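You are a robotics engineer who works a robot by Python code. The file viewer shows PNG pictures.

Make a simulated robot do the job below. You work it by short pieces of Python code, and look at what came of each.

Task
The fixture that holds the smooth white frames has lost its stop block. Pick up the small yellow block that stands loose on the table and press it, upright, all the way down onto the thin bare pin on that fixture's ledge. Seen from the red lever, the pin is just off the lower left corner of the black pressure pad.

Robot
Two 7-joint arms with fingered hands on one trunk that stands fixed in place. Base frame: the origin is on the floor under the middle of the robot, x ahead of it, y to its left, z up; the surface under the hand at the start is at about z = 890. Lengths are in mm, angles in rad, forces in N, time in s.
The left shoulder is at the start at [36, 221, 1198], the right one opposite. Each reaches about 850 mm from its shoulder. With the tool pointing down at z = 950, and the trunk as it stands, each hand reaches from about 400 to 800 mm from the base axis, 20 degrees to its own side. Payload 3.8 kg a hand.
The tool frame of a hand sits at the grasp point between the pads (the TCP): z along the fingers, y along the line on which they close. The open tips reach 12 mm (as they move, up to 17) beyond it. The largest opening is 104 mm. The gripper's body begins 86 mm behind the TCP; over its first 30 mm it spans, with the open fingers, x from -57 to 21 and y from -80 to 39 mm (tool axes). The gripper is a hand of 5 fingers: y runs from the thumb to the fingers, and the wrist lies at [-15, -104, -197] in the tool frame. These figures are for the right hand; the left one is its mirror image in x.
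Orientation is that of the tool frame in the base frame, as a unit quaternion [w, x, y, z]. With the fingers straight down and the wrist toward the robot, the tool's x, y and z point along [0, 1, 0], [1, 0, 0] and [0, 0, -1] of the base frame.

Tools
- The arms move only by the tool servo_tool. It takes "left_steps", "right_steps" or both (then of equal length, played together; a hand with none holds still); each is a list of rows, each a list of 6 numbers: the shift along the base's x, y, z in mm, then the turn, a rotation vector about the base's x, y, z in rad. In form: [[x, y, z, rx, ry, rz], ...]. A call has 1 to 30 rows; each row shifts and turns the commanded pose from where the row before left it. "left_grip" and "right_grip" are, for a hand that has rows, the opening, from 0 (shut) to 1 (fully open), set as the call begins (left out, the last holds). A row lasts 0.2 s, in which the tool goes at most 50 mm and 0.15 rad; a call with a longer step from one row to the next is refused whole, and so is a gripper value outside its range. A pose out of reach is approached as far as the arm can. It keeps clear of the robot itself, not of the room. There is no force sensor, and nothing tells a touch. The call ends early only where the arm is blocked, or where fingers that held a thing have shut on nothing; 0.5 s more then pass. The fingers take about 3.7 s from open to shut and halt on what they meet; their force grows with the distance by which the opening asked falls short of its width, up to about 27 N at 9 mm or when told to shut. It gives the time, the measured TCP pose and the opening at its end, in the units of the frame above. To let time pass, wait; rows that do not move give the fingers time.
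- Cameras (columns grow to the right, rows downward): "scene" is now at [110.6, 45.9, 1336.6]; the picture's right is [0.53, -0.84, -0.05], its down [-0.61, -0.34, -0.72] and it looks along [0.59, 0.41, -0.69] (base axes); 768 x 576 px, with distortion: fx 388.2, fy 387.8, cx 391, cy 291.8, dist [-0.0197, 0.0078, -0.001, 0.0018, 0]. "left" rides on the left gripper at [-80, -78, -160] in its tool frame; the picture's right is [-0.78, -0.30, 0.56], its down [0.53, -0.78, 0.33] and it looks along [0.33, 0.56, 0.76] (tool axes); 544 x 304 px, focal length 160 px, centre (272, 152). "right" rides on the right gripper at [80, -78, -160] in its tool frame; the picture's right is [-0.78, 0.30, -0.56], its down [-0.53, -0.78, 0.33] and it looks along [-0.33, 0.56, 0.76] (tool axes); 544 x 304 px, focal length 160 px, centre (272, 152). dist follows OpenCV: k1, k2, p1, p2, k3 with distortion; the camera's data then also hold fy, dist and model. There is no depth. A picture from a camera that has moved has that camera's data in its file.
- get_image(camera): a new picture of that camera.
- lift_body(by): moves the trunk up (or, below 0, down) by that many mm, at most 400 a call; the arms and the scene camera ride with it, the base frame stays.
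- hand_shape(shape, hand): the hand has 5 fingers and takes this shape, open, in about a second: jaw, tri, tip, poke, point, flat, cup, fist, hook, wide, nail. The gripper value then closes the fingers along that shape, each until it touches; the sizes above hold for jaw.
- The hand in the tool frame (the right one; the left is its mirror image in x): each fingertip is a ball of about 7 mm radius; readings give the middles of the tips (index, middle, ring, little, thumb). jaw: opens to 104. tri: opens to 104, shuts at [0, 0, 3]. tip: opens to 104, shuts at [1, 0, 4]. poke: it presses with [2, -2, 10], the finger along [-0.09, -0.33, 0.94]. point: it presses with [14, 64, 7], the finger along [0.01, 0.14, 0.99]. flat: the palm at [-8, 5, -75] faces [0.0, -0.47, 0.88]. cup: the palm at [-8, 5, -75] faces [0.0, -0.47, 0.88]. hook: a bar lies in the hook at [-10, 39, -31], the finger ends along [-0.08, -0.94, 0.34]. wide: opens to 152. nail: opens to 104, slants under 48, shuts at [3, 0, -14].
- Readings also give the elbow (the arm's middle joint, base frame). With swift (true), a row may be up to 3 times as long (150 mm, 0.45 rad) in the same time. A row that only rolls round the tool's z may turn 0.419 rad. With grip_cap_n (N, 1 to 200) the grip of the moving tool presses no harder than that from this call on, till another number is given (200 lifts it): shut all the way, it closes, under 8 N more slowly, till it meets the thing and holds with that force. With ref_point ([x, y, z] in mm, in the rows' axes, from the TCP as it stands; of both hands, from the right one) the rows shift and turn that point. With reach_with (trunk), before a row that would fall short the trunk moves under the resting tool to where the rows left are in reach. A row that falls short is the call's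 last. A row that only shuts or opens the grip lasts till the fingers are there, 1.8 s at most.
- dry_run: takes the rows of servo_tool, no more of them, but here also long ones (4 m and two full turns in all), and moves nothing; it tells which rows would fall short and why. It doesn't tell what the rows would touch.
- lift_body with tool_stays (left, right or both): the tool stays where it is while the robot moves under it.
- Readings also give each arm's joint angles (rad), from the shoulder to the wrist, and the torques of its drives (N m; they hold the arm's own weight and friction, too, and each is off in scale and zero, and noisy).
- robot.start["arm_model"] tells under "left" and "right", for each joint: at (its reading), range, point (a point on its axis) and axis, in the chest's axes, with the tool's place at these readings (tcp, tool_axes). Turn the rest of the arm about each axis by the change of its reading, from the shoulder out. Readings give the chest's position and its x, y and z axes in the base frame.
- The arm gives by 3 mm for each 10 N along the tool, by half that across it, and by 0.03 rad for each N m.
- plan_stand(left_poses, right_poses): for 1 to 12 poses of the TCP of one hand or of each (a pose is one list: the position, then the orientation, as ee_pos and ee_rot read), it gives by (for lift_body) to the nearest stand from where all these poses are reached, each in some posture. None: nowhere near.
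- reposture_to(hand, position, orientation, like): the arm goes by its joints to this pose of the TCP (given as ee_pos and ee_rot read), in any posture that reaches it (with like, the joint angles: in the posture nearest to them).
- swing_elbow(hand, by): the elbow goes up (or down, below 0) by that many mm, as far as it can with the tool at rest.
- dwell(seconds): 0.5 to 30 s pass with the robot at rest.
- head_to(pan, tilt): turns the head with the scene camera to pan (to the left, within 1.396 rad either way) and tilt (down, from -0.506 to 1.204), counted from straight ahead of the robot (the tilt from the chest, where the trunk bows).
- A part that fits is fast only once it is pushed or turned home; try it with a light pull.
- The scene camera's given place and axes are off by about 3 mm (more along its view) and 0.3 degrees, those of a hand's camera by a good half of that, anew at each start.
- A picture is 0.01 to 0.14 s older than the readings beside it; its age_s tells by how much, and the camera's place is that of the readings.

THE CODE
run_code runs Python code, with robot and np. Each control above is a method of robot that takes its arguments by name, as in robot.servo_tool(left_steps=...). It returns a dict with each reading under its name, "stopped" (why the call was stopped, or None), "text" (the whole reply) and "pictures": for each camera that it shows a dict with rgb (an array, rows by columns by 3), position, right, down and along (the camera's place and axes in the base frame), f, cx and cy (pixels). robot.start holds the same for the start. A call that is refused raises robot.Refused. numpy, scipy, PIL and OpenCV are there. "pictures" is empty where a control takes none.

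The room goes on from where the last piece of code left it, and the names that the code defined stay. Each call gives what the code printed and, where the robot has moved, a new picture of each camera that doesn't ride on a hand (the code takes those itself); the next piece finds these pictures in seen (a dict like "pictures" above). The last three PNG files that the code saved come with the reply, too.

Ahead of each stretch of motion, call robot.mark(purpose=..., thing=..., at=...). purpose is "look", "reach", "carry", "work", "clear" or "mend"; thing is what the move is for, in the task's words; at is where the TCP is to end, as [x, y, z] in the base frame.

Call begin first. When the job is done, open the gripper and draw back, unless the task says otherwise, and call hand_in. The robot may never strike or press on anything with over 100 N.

Request:
begin()

```text
The code runs in /workdir/runs/start0.
time_s: 0.0
left_ee_pos: [330.1, 494.6, 1189.6]
left_ee_rot: [-0.001, 0.707, 0.707, 0.0]
left_grip_width: 103.7
left_shape: jaw
left_fingertips: [[-6.5, 57.9, 2.9], [10.8, 58.4, 3.6], [27.9, 59.8, 0.8], [42.9, 56.8, -18.5], [0.3, -59.0, 1.4]]
left_joint angles: [-0.143, 1.22, 1.147, 1.97, 1.452, -1.873, 0.079]
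left_joint torques: [4.9, 11.52, 4.88, 0.93, -0.03, 0.89, -0.03]
left_elbow: [28.3, 509.0, 1120.4]
right_ee_pos: [482.7, 75.7, 1193.8]
right_ee_rot: [0.0, 0.707, 0.707, 0.0]
right_grip_width: 104.1
right_shape: jaw
right_fingertips: [[5.7, 58.4, 3.3], [-10.5, 58.7, 3.8], [-27.6, 59.3, -0.5], [-42.9, 57.0, -19.2], [-0.5, -58.8, 2.2]]
right_joint angles: [1.925, 0.178, -1.299, 1.562, -1.953, 1.754, -1.847]
right_joint torques: [13.97, 0.83, 7.59, -1.32, -0.79, -0.21, 0.06]
right_elbow: [314.5, -244.2, 1285.1]
trunk travel left (down, up): [-273.0, 183.0]
chest position: [-3.1, 0.6, 1201.3]
chest axes: [[0.996, 0.0004, -0.0896], [-0.0004, 1.0, -0.0001], [0.0896, 0.0002, 0.996]]
head pan, tilt: [0.565, 0.693]
at 0 s; pictures: scene
```

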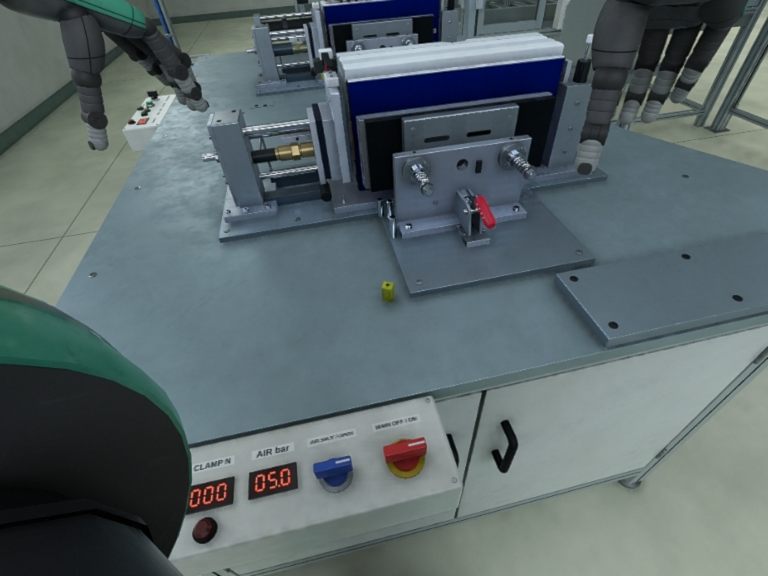

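```python
import numpy as np, cv2
from PIL import Image
print(robot.start.keys())
print(robot.start['arm_model'])
P={}
for c in ['scene','left','right']:
    r=robot.get_image(camera=c)
    p=r['pictures'][c]; P[c]=p
    print(c,{k:v for k,v in p.items() if k!='rgb'})
im=P['scene']['rgb']
Image.fromarray(im[130:330,290:490]).resize((1000,1000),Image.BICUBIC).save('a.png')
Image.fromarray(P['left']['rgb']).resize((1088,608),Image.BICUBIC).save('l.png')
Image.fromarray(P['right']['rgb']).resize((1088,608),Image.BICUBIC).save('r.png')
```

```text
dict_keys(['stopped', 'text', 'time_s', 'left_ee_pos', 'left_ee_rot', 'left_grip_width', 'left_shape', 'left_fingertips', 'left_joint angles', 'left_joint torques', 'left_elbow', 'right_ee_pos', 'right_ee_rot', 'right_grip_width', 'right_shape', 'right_fingertips', 'right_joint angles', 'right_joint torques', 'right_elbow', 'trunk travel left (down, up)', 'chest position', 'chest axes', 'head pan, tilt', 'pictures', 'arm_model'])
{'left': {'at': [-0.14312, 1.21981, 1.14668, 1.96978, 1.45229, -1.87204, 0.07941], 'range': [[-1.15192, 2.96706], [-0.40143, 2.56563], [-2.56563, 2.56563], [0.03491, 2.51327], [-2.86234, 2.86234], [-2.00713, 2.00713], [-3.00197, 3.00197]], 'point': [[39.8, 151.9, 0.3], [39.8, 220.9, 0.3], [35.5, 303.2, -29.5], [41.1, 504.4, -75.8], [99.0, 525.6, 14.2], [212.0, 508.7, 205.7], [248.9, 508.7, 164.9]], 'axis': [[0.0, -1.0, -0.0001], [0.9898, 0.0, -0.1424], [0.049, -0.9391, 0.3402], [0.8471, -0.1415, -0.5123], [-0.5067, 0.076, -0.8588], [-0.0592, -0.9968, -0.0534], [-0.671, 0.0001, 0.7415]], 'slides': [False, False, False, False, False, False, False], 'tcp': [333.7, 493.7, 18.6], 'tool_axes': [[0.0003, 1.0, 0.0001], [0.996, -0.0004, 0.0897], [0.0897, 0.0001, -0.996]]}, 'right': {'at': [1.92475, 0.17785, -1.29783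, 1.56155, -1.95355, 1.75475, -1.84603], 'range': [[-1.15192, 2.96706], [-0.40143, 2.56563], [-2.56563, 2.56563], [0.03491, 2.51327], [-2.86234, 2.86234], [-2.00713, 2.00713], [-3.00197, 3.00197]], 'point': [[39.8, -152.3, 0.2], [39.8, -221.3, 0.2], [120.6, -236.8, 30.1], [311.3, -244.9, 109.1], [346.4, -151.1, 152.2], [363.1, 59.9, 222.5], [400.0, 59.9, 181.7]], 'axis': [[0.0, -1.0, -0.0001], [0.3469, 0.0001, -0.9379], [0.9231, -0.1769, 0.3414], [-0.3787, -0.2654, 0.8866], [0.0747, 0.9461, 0.3151], [-0.7143, 0.2713, -0.6451], [0.6704, 0.0008, -0.742]], 'slides': [False, False, False, False, False, False, False], 'tcp': [484.6, 75.1, 35.3], 'tool_axes': [[-0.0009, 1.0, 0.0002], [0.996, 0.0009, 0.0889], [0.0889, 0.0003, -0.996]]}}
scene {'position': array([ 110.6,   45.9, 1336.6]), 'right': array([ 0.5342, -0.844 , -0.0479]), 'down': array([-0.6062, -0.343 , -0.7175]), 'along': array([ 0.5892,  0.4123, -0.6949]), 'f': 388.2, 'cx': 391.0, 'cy': 291.8, 'fy': 387.8, 'dist': array([-0.0197,  0.0078, -0.001 ,  0.0018,  0.    ]), 'model': 'radial', 'age_s': 0.051}
left {'position': array([ 251.9,  414.7, 1350. ]), 'right': array([-0.2954, -0.7771, -0.5558]), 'down': array([-0.777 ,  0.5339, -0.3336]), 'along': array([ 0.556 ,  0.3333, -0.7614]), 'f': 160.2, 'cx': 272.0, 'cy': 152.0, 'age_s': 0.033}
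right {'position': array([ 404.7,  156.9, 1352.2]), 'right': array([ 0.2971, -0.7764,  0.5557]), 'down': array([-0.7769, -0.5349, -0.3319]), 'along': array([ 0.555 , -0.3331, -0.7622]), 'f': 160.2, 'cx': 272.0, 'cy': 152.0, 'age_s': 0.035}
at 0 s; pictures: a.png, l.png, r.png
```

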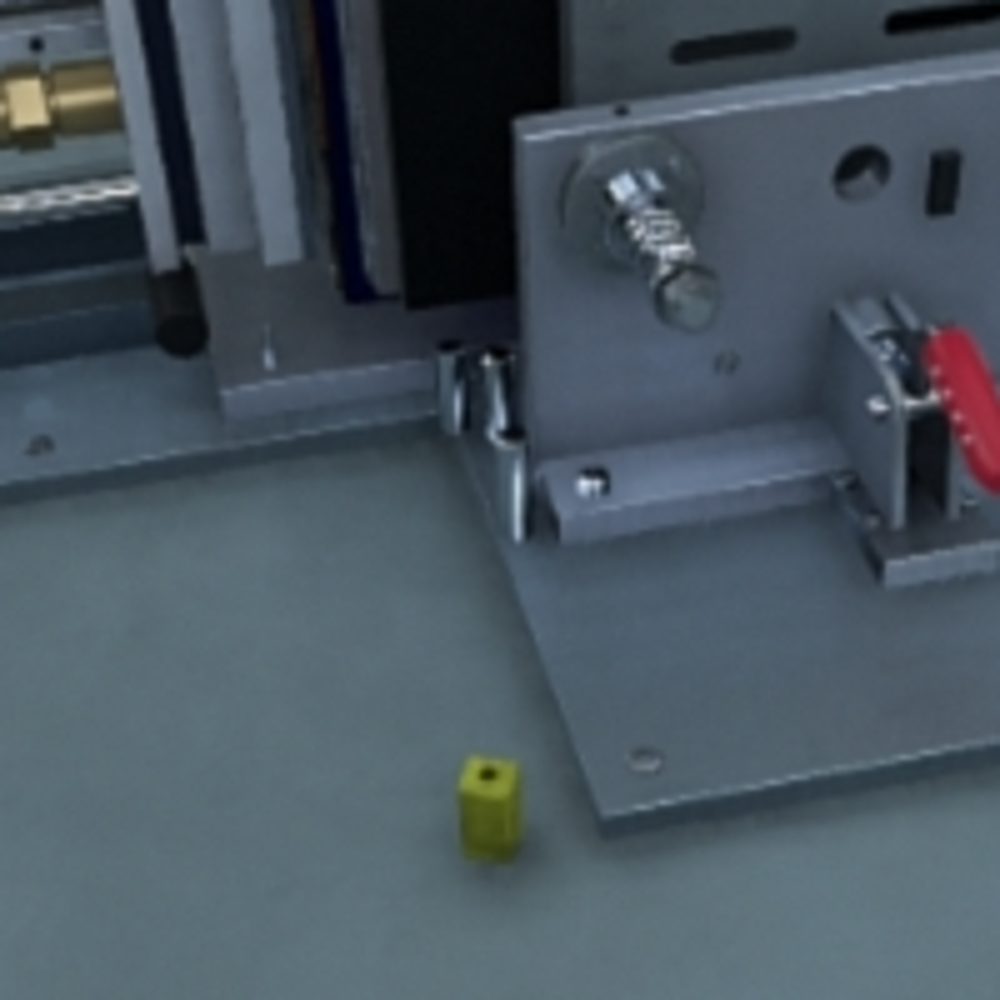

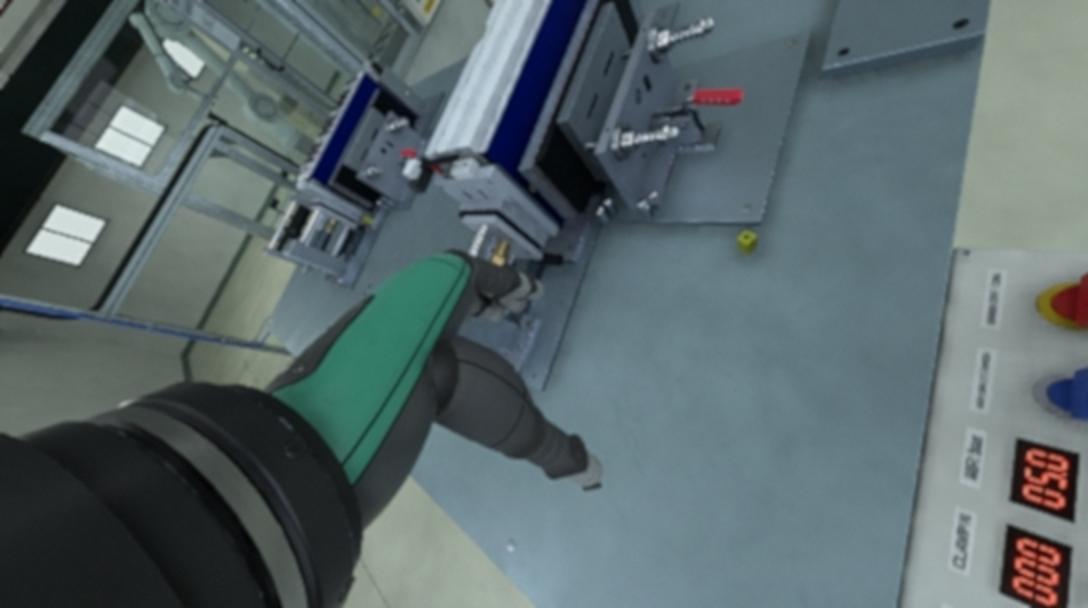

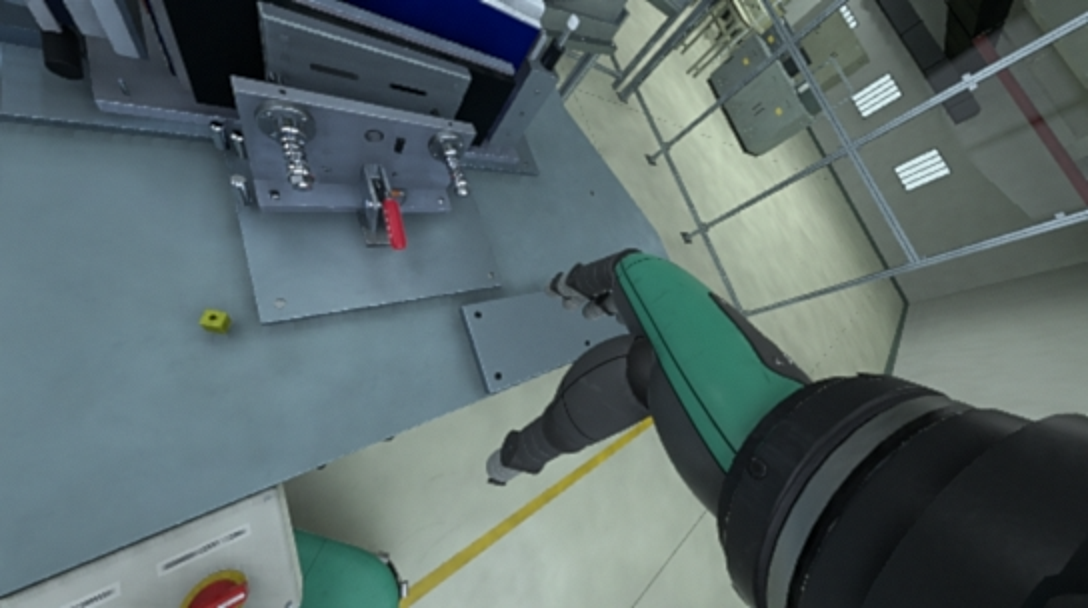

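```python
from scipy.spatial.transform import Rotation as Rot
def grab(c,n=6):
    ims=[]
    for i in range(n):
        p=robot.get_image(camera=c)['pictures'][c]; ims.append(p['rgb'].astype(float))
    p=dict(p); p['rgb']=np.mean(ims,0); p['sd']=np.std(ims,0).mean()
    return p
def ray(p,u,v):
    K=np.array([[p['f'],0,p['cx']],[0,p.get('fy',p['f']),p['cy']],[0,0,1]])
    d=p.get('dist',np.zeros(5))
    x,y=cv2.undistortPoints(np.array([[[u,v]]],float),K,np.array(d,float))[0,0]
    r=x*p['right']+y*p['down']+p['along']
    return p['position'],r/np.linalg.norm(r)
def proj(p,X):
    X=np.atleast_2d(np.array(X,float))-p['position']
    c=np.stack([X@p['right'],X@p['down'],X@p['along']],1)
    K=np.array([[p['f'],0,p['cx']],[0,p.get('fy',p['f']),p['cy']],[0,0,1]])
    return cv2.projectPoints(c,np.zeros(3),np.zeros(3),K,np.array(p.get('dist',np.zeros(5)),float))[0][:,0].squeeze()
def onz(p,u,v,z):
    o,d=ray(p,u,v); return o+d*(z-o[2])/d[2]
def tri(obs):
    A=np.zeros((3,3));b=np.zeros(3);rs=[]
    for p,u,v in obs:
        o,d=ray(p,u,v);M=np.eye(3)-np.outer(d,d);A+=M;b+=M@o;rs.append((o,M))
    X=np.linalg.solve(A,b)
    return X,[round(float(np.linalg.norm(M@(X-o))),2) for o,M in rs]
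from PIL import ImageDraw
def crop(p,u,v,h=20,s=20,gain=1.0,marks=(),step=5,interp=Image.BICUBIC,gamma=1.0):
    u0=int(round(u))-h;v0=int(round(v))-h
    a=np.clip(255*np.clip(p['rgb']*gain/255,0,1)**gamma,0,255).astype(np.uint8)
    im=Image.fromarray(a).crop((u0,v0,u0+2*h,v0+2*h)).resize((2*h*s,2*h*s),interp)
    d=ImageDraw.Draw(im)
    for k in range(2*h):
        if (u0+k)%step==0: d.line([((k+.5)*s,0),((k+.5)*s,8)],fill='red'); d.text(((k+.5)*s-8,10),str(u0+k),fill='yellow')
        if (v0+k)%step==0: d.line([(0,(k+.5)*s),(8,(k+.5)*s)],fill='red'); d.text((10,(k+.5)*s-5),str(v0+k),fill='yellow')
    for m in marks:
        x=(m[0]-u0+.5)*s;y=(m[1]-v0+.5)*s
        d.ellipse([x-2,y-2,x+2,y+2],outline='red')
    return im
def hcat(ims,name):
    W=sum(i.width for i in ims);H=max(i.height for i in ims)
    o=Image.new('RGB',(W,H));x=0
    for i in ims:o.paste(i,(x,0));x+=i.width
    o.save(name)
P0={c:grab(c,10) for c in ['scene','left','right']}
print([P0[c]['sd'] for c in P0])
hcat([crop(P0['scene'],343,198,16,16,1.5),crop(P0['right'],62,43,16,16,1.5),crop(P0['left'],288,122,16,16,1.5)],'a.png')
hcat([crop(P0['scene'],388,292,16,16,1.5),crop(P0['right'],107,160,16,16,1.5),crop(P0['left'],373,120,16,16,1.5)],'b.png')
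hcat([crop(P0['scene'],320,75,30,10,1.5),crop(P0['left'],183,110,20,15,1.5)],'c.png')
```

```text
[np.float64(0.7039989369997202), np.float64(3.691956962729707), np.float64(4.661921270000578)]
at 0 s; pictures: a.png, b.png, c.png
```

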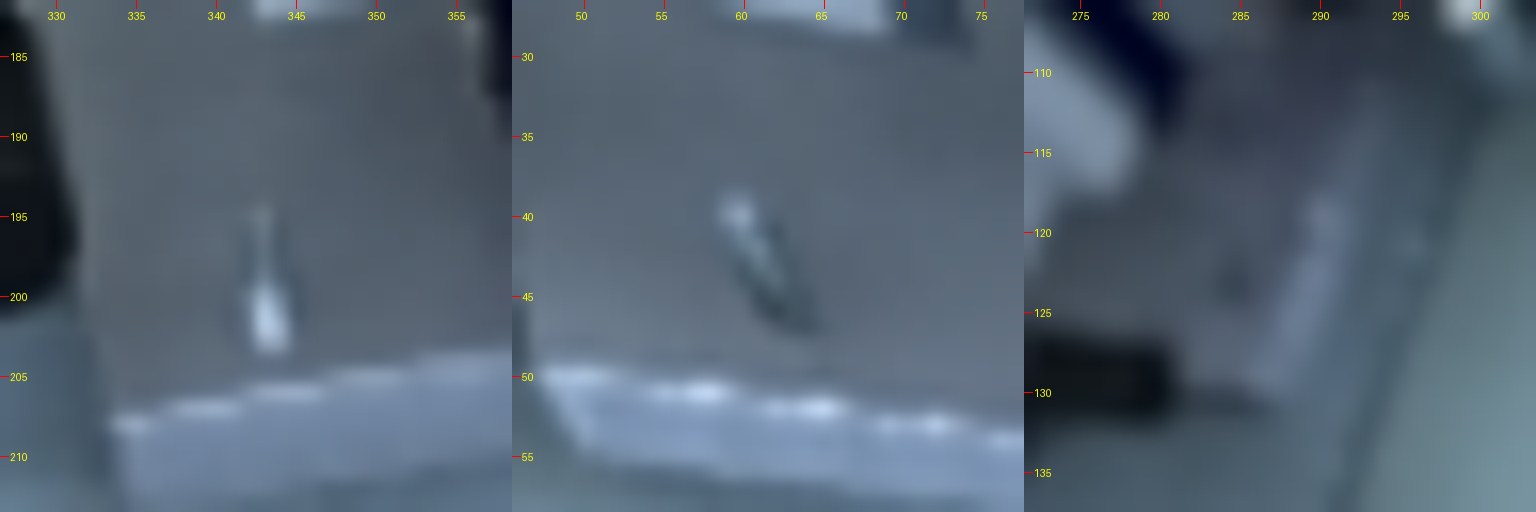

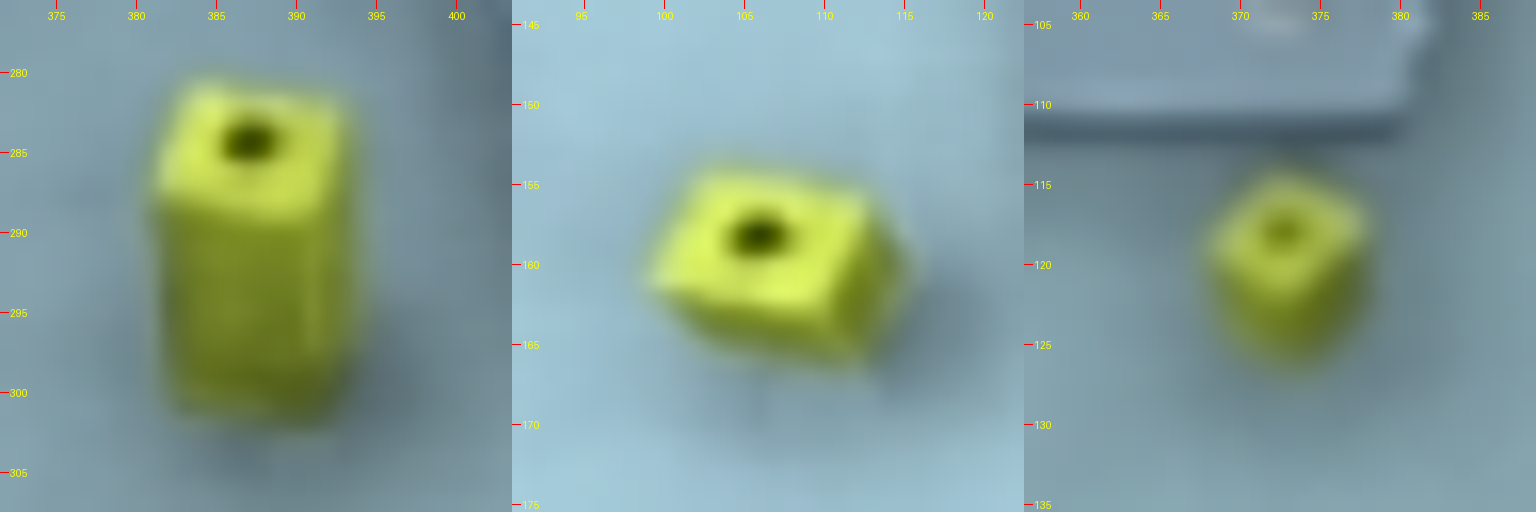

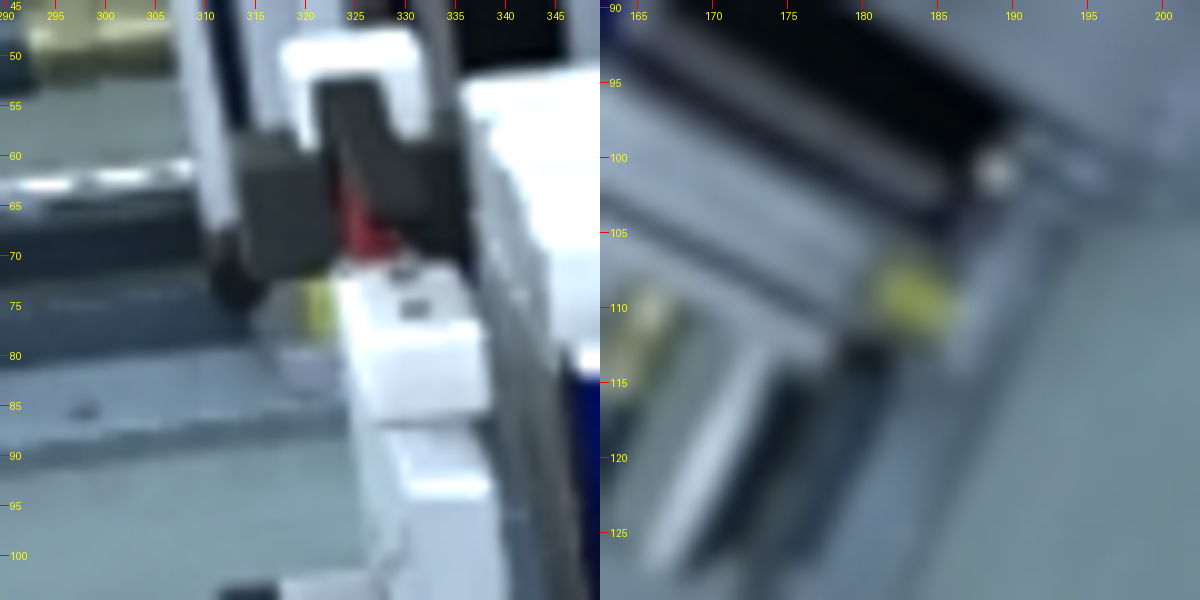

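```python
np.set_printoptions(precision=2,suppress=True,linewidth=150)
S,L,R=P0['scene'],P0['left'],P0['right']
print('hole',tri([(S,387.1,284.4),(R,105.9,158.2),(L,372.7,117.9)]))
print('hole SR',tri([(S,387.1,284.4),(R,105.9,158.2)]),'SL',tri([(S,387.1,284.4),(L,372.7,117.9)]),'RL',tri([(R,105.9,158.2),(L,372.7,117.9)]))
print('pin top',tri([(S,342.8,194.8),(R,59.6,39.7)]))
print('pin base',tri([(S,343.5,202.8),(R,62.7,46.2)]))
print('ledge corner',tri([(S,333.3,208.2),(R,47.3,49.7)]))
zt=tri([(S,387.1,284.4),(R,105.9,158.2),(L,372.7,117.9)])[0][2]
for uv in [(383.2,280.2),(393.2,281.5),(391.3,289.3),(381,287.7)]: print(onz(S,*uv,zt))
for uv in [(102.5,154),(113,155.6),(109.8,163),(98.6,161.5)]: print(onz(R,*uv,zt))
print('block bottom',tri([(S,391.5,302.3),(R,112.3,166.6)]))
crop(S,320,160,110,5,1.3,step=20).save('a.png')
crop(R,70,60,70,8,1.5,step=10).save('b.png')
crop(L,275,100,70,8,1.5,step=10).save('c.png')
```

```text
hole (array([473.12, 303.52, 921.62]), [2.5, 2.82, 0.58])
hole SR (array([472.72, 302.75, 923.06]), [2.62, 2.62]) SL (array([471.17, 304.67, 924.38]), [0.02, 0.02]) RL (array([474.88, 302.53, 916.63]), [0.31, 0.31])
pin top (array([633.57, 509.39, 940.93]), [3.79, 3.79])
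pin base (array([635.38, 512.62, 920.99]), [3.52, 3.52])
ledge corner (array([610.45, 518.8 , 919.86]), [4.22, 4.22])
[478.75 317.12 921.62]
[483.97 301.61 921.62]
[467.39 294.69 921.62]
[462.53 310.63 921.62]
[478.13 310.05 921.62]
[483.79 295.56 921.62]
[468.87 289.9  921.62]
[463.01 304.92 921.62]
block bottom (array([468.1 , 293.45, 891.9 ]), [2.58, 2.58])
at 0 s; pictures: a.png, b.png, c.png
```

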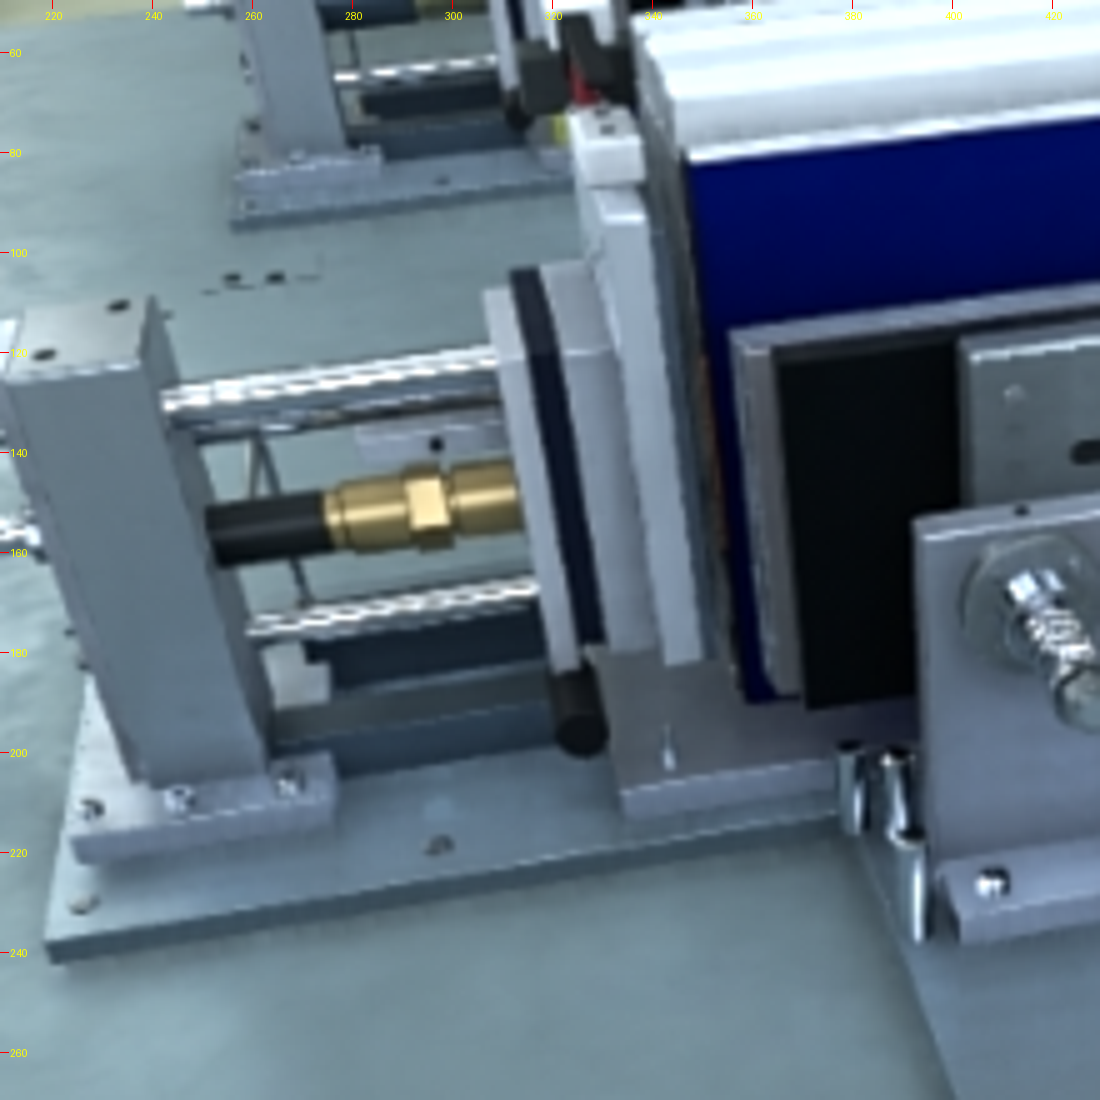

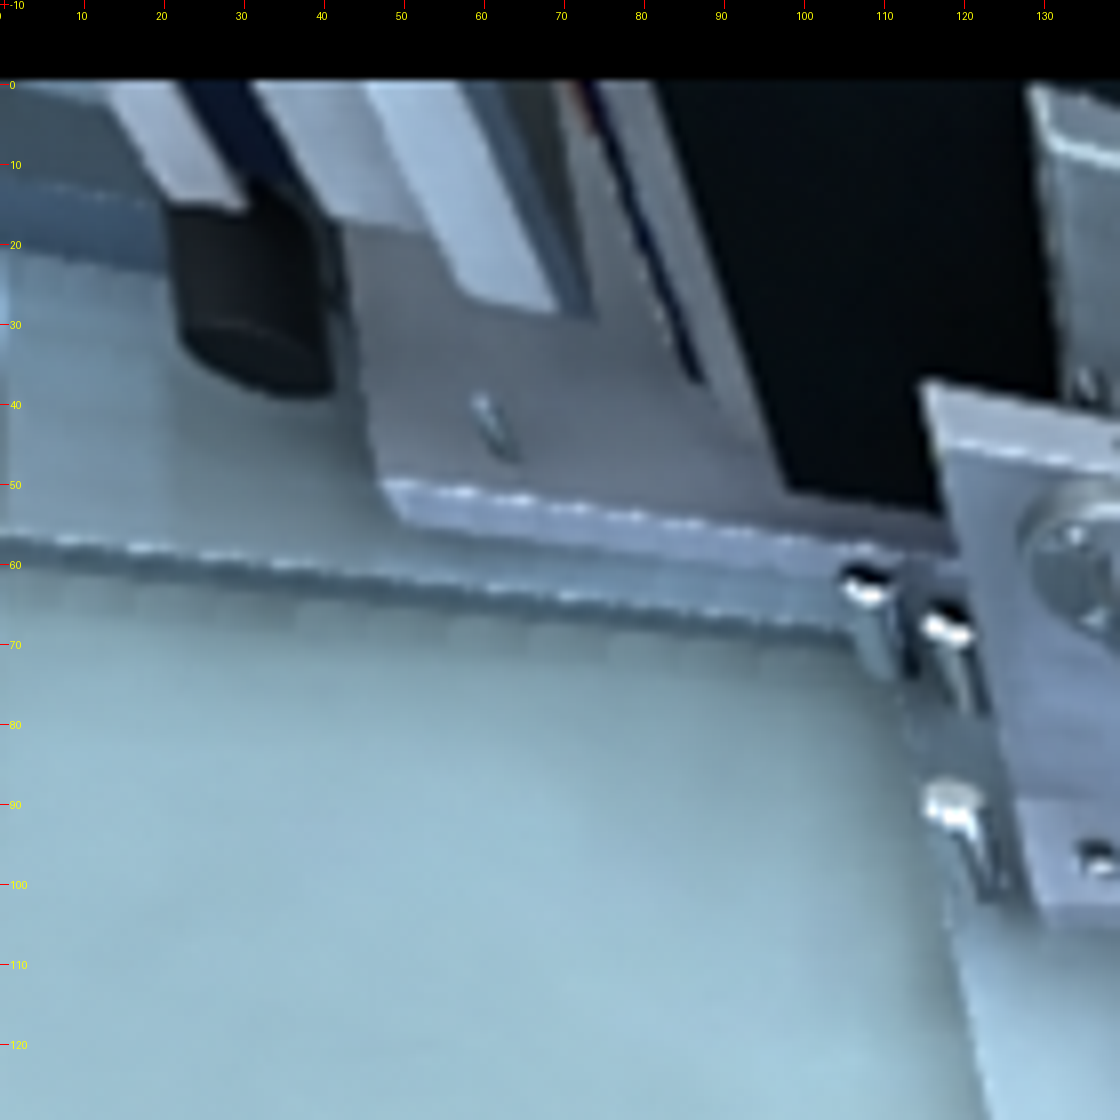

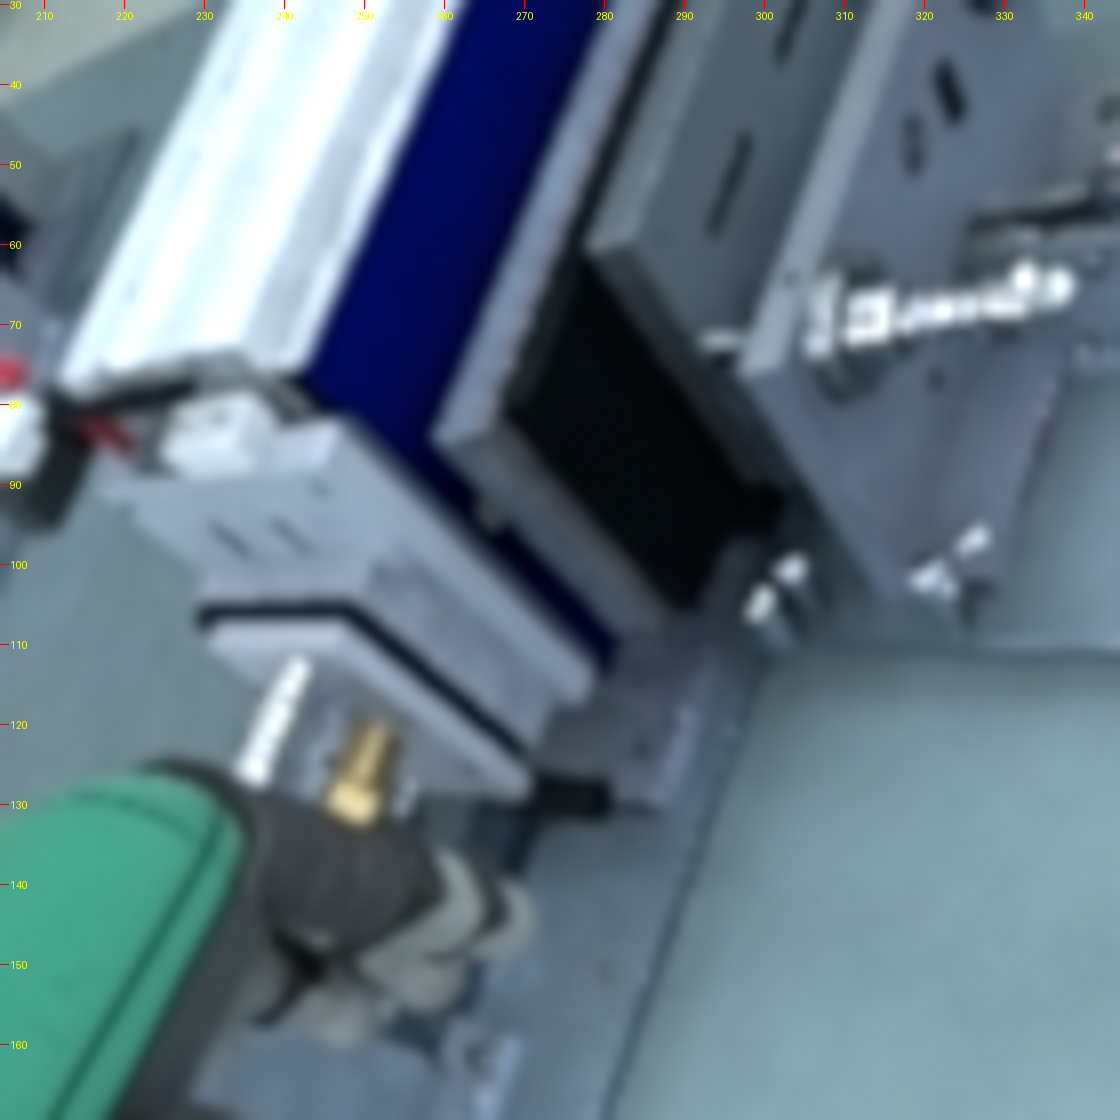

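```python
a=onz(S,219,238,898);b=onz(S,378,212,898);print(a,b,np.degrees(np.arctan2(*(b-a)[1::-1])))
a=onz(R,0,56.5,898);b=onz(R,100,67.3,898);print(a,b,np.degrees(np.arctan2(*(b-a)[1::-1])))
pts={'padTL':[(S,364.5,119),(L,267.5,81)],
'greyTLfront':[(S,357.5,119.5),(L,263,85)],
'greyTLback':[(S,355.3,115),(L,258.5,84)],
'padBL':[(S,370.6,191.3),(L,289,105.5),(R,98,51)],
'whitebarBL':[(S,342.5,182.6),(R,57.5,26.5),(L,277.5,117.5)],
'whitebarBR':[(S,349.8,181.8),(R,69.5,28.5)],
'whitebarTL':[(S,330.5,94),(L,245,88)],
'whitebarTR':[(S,338.7,93),(L,247.5,82)],
'blueTL':[(S,347,83),(L,242,76.5)],
'blueBL':[(S,358.5,190),(L,280,112)],
'plateTL':[(S,393,158),(R,116.5,44.5),(L,301.5,76)],
'plateTLback':[(S,392,153.5),(R,114.5,37),(L,297,76)],
'sideplate TL':[(S,309,121.5),(L,247,111)],
'sideplate BL':[(S,320,184),(L,270,129),(R,20.5,15)],
'cyl end':[(S,325.7,196),(L,280,129),(R,32,34.5)],
'post1':[(S,379.7,199),(R,107.5,61.5),(L,299.5,104)],
'post2':[(S,388.5,201),(R,117.5,67),(L,303.3,100)],
'post3':[(S,391.3,216.5),(R,118.3,89.5),(L,320,101.5)],
}
for k,v in pts.items(): print(k,*tri(v))
crop(S,470,230,140,4,1.3,step=20).save('a.png')
crop(R,190,110,110,5,1.3,step=20).save('b.png')
crop(L,400,110,110,5,1.3,step=20).save('c.png')
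```

```text
[443.55 685.35 898.  ] [670.14 456.89 898.  ] -45.234688366365525
[559.44 549.69 898.  ] [652.95 457.55 898.  ] -44.5783659249742
padTL [ 663.26  467.1  1083.62] [3.73, 3.73]
greyTLfront [ 667.08  484.85 1079.81] [2.62, 2.62]
greyTLback [ 675.57  494.39 1084.76] [1.14, 1.14]
padBL [665.79 465.15 943.91] [2.84, 5.74, 7.95]
whitebarBL [649.   520.48 956.06] [3.89, 4.4, 0.93]
whitebarBR [658.59 507.92 957.63] [3.93, 3.93]
whitebarTL [ 646.57  521.58 1123.24] [3.1, 3.1]
whitebarTR [ 652.6   507.27 1125.99] [1.81, 1.81]
blueTL [ 686.21  514.67 1130.91] [2.84, 2.84]
blueBL [684.54 510.88 930.48] [3.14, 3.14]
plateTL [ 632.13  386.03 1042.58] [3.9, 4.44, 1.31]
plateTLback [ 641.97  395.27 1044.71] [3.26, 3.54, 1.39]
sideplate TL [ 623.13  560.73 1079.81] [2.47, 2.47]
sideplate BL [630.   563.72 951.14] [4.49, 1.29, 5.69]
cyl end [611.01 534.18 942.21] [4.63, 0.36, 4.95]
post1 [652.27 435.52 941.05] [2.82, 2.99, 1.37]
post2 [656.23 417.96 939.73] [2.51, 3.34, 1.14]
post3 [606.28 379.43 943.38] [3.99, 4.39, 2.38]
at 0 s; pictures: a.png, b.png, c.png
```

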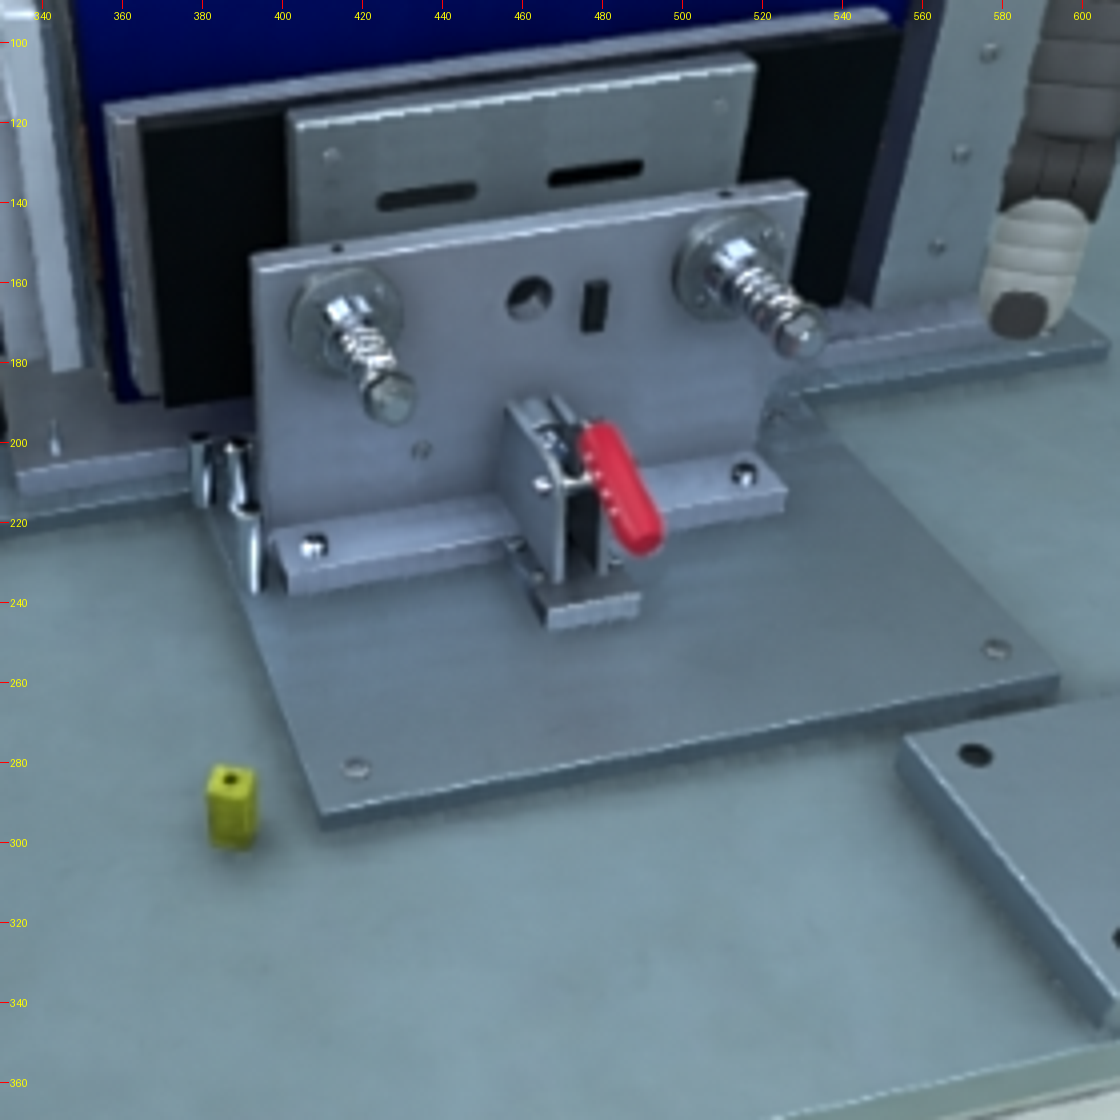

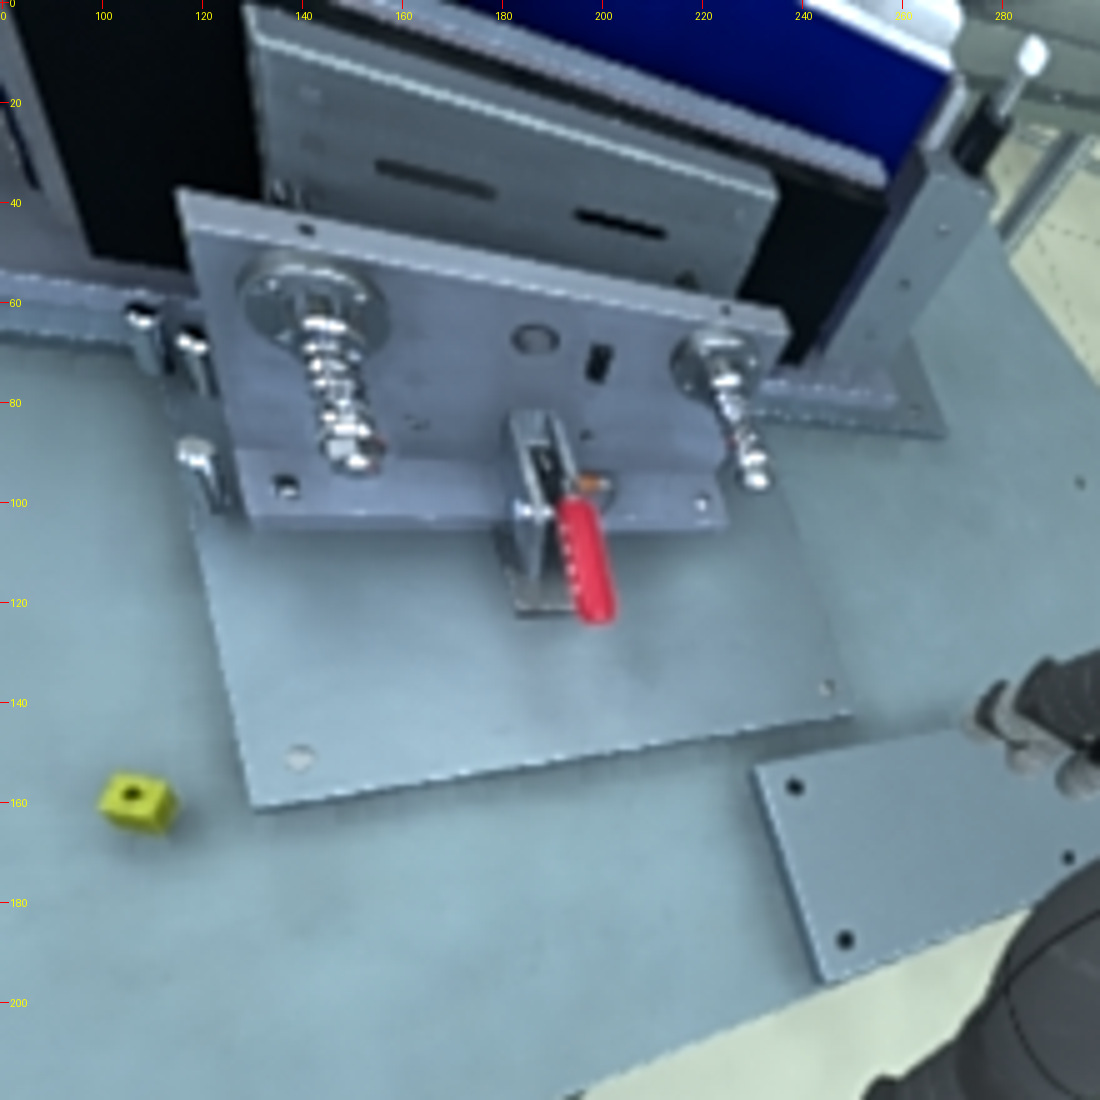

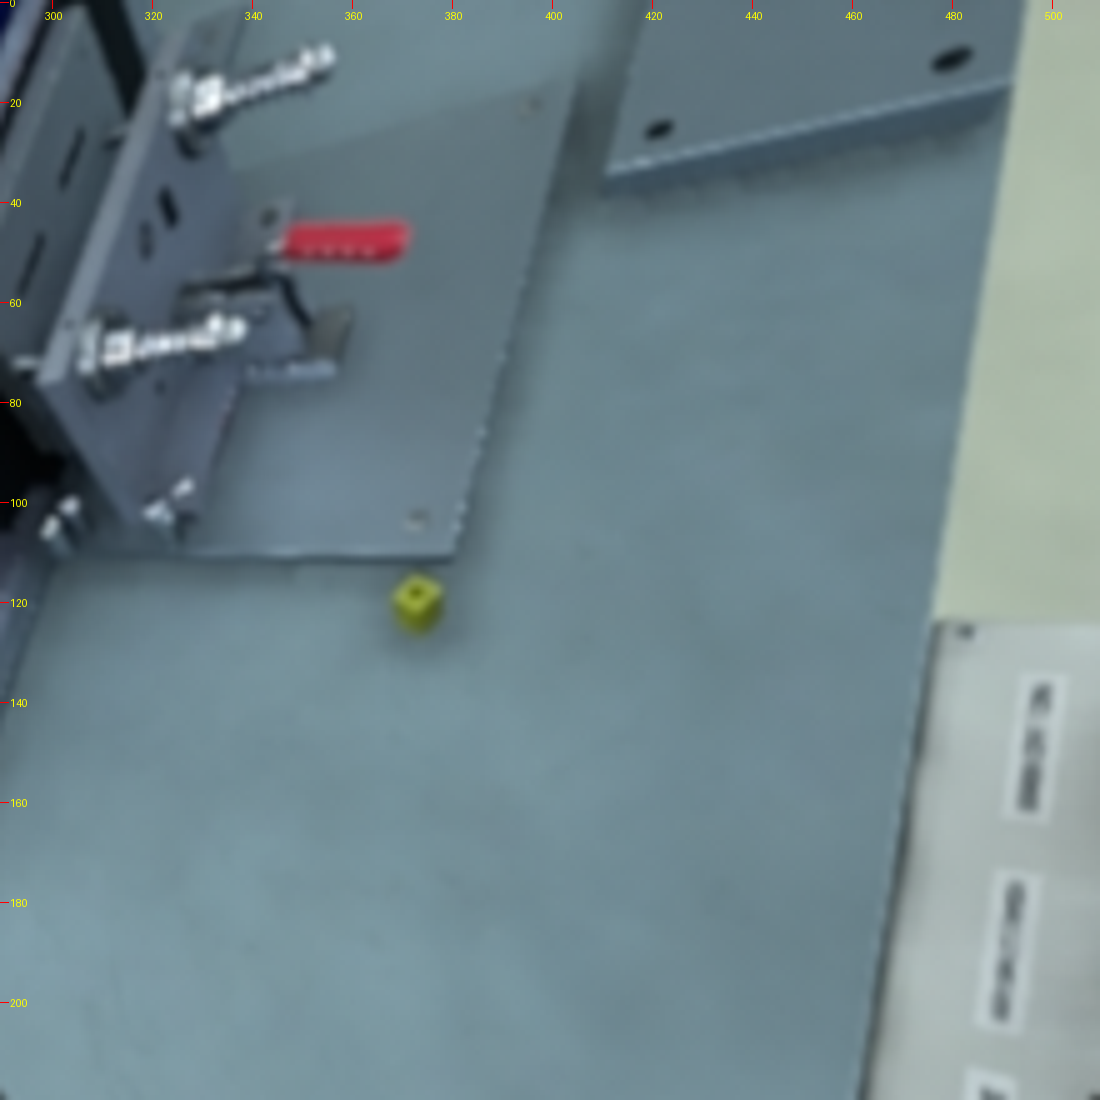

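```python
from scipy.optimize import least_squares
def blob(p,u,v,h=4,sign=-1,s0=1.3):
    g=p['rgb'].mean(2);u0=int(round(u));v0=int(round(v))
    yy,xx=np.mgrid[v0-h:v0+h+1,u0-h:u0+h+1];z=g[yy,xx]
    def f(q):
        dx=xx-q[0];dy=yy-q[1]
        return (q[2]*np.exp(-.5*((q[3]*dx+q[4]*dy)**2+(q[5]*dy)**2))+q[6]+q[7]*(xx-u0)+q[8]*(yy-v0)-z).ravel()
    r=least_squares(f,[u,v,sign*np.ptp(z),1/s0,0,1/s0,np.median(z),0,0],loss='soft_l1',f_scale=4)
    return r.x[:2]
F={'hole':dict(S=(387.1,284.4),R=(105.9,158.2),L=(372.7,117.9)),
'scrL':dict(S=(418.5,281.7),R=(139.5,151.2),L=(373,103.5)),
'scrR':dict(S=(578.5,251.7),R=(245,137),L=(395.5,21)),
'h1':dict(S=(573,278),R=(238.5,157),L=(421.3,25.5)),
'h2':dict(S=(613,325),R=(248.5,187.5),L=(480,11.3)),
'h3':dict(S=(686,256),R=(293.3,171)),
'vL':dict(S=(413.7,151.5),R=(140.8,45.5),L=(303.3,64.3)),
'vR':dict(S=(510.7,138),R=(224.5,61.5),L=(321.5,14.5)),
'rect':dict(S=(478,166),R=(199.3,72),L=(323,41.3)),
'slotL':dict(S=(436,138.5),R=(166.5,35.3),L=(295.7,52.5)),
'slotR':dict(S=(478,132.7),R=(203.5,44.3),L=(303.7,31.3)),
'ts1':dict(S=(93,275),L=(255.5,273)),
'pan':dict(S=(428,400),L=(482.5,126),R=(138,245)),
'ts2':dict(S=(685,176),R=(295.5,96)),
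'bs':dict(S=(297.5,218.5),L=(280,150.5)),
}
C={'S':S,'R':R,'L':L}
def sheet(items,name,cols=9,h=7,s=12,gain=1.3):
    W=2*h*s;rows=(len(items)+cols-1)//cols
    o=Image.new('RGB',(cols*W,rows*W))
    for i,(lab,p,uv) in enumerate(items):
        im=crop(p,*uv,h,s,gain,marks=[uv]);ImageDraw.Draw(im).text((40,W-14),lab,fill='cyan')
        o.paste(im,((i%cols)*W,(i//cols)*W))
    o.save(name)
sheet([(k+c,C[c],uv) for k in F for c,uv in F[k].items()],'a.png',cols=8)
```

```text
at 0 s; pictures: a.png
```

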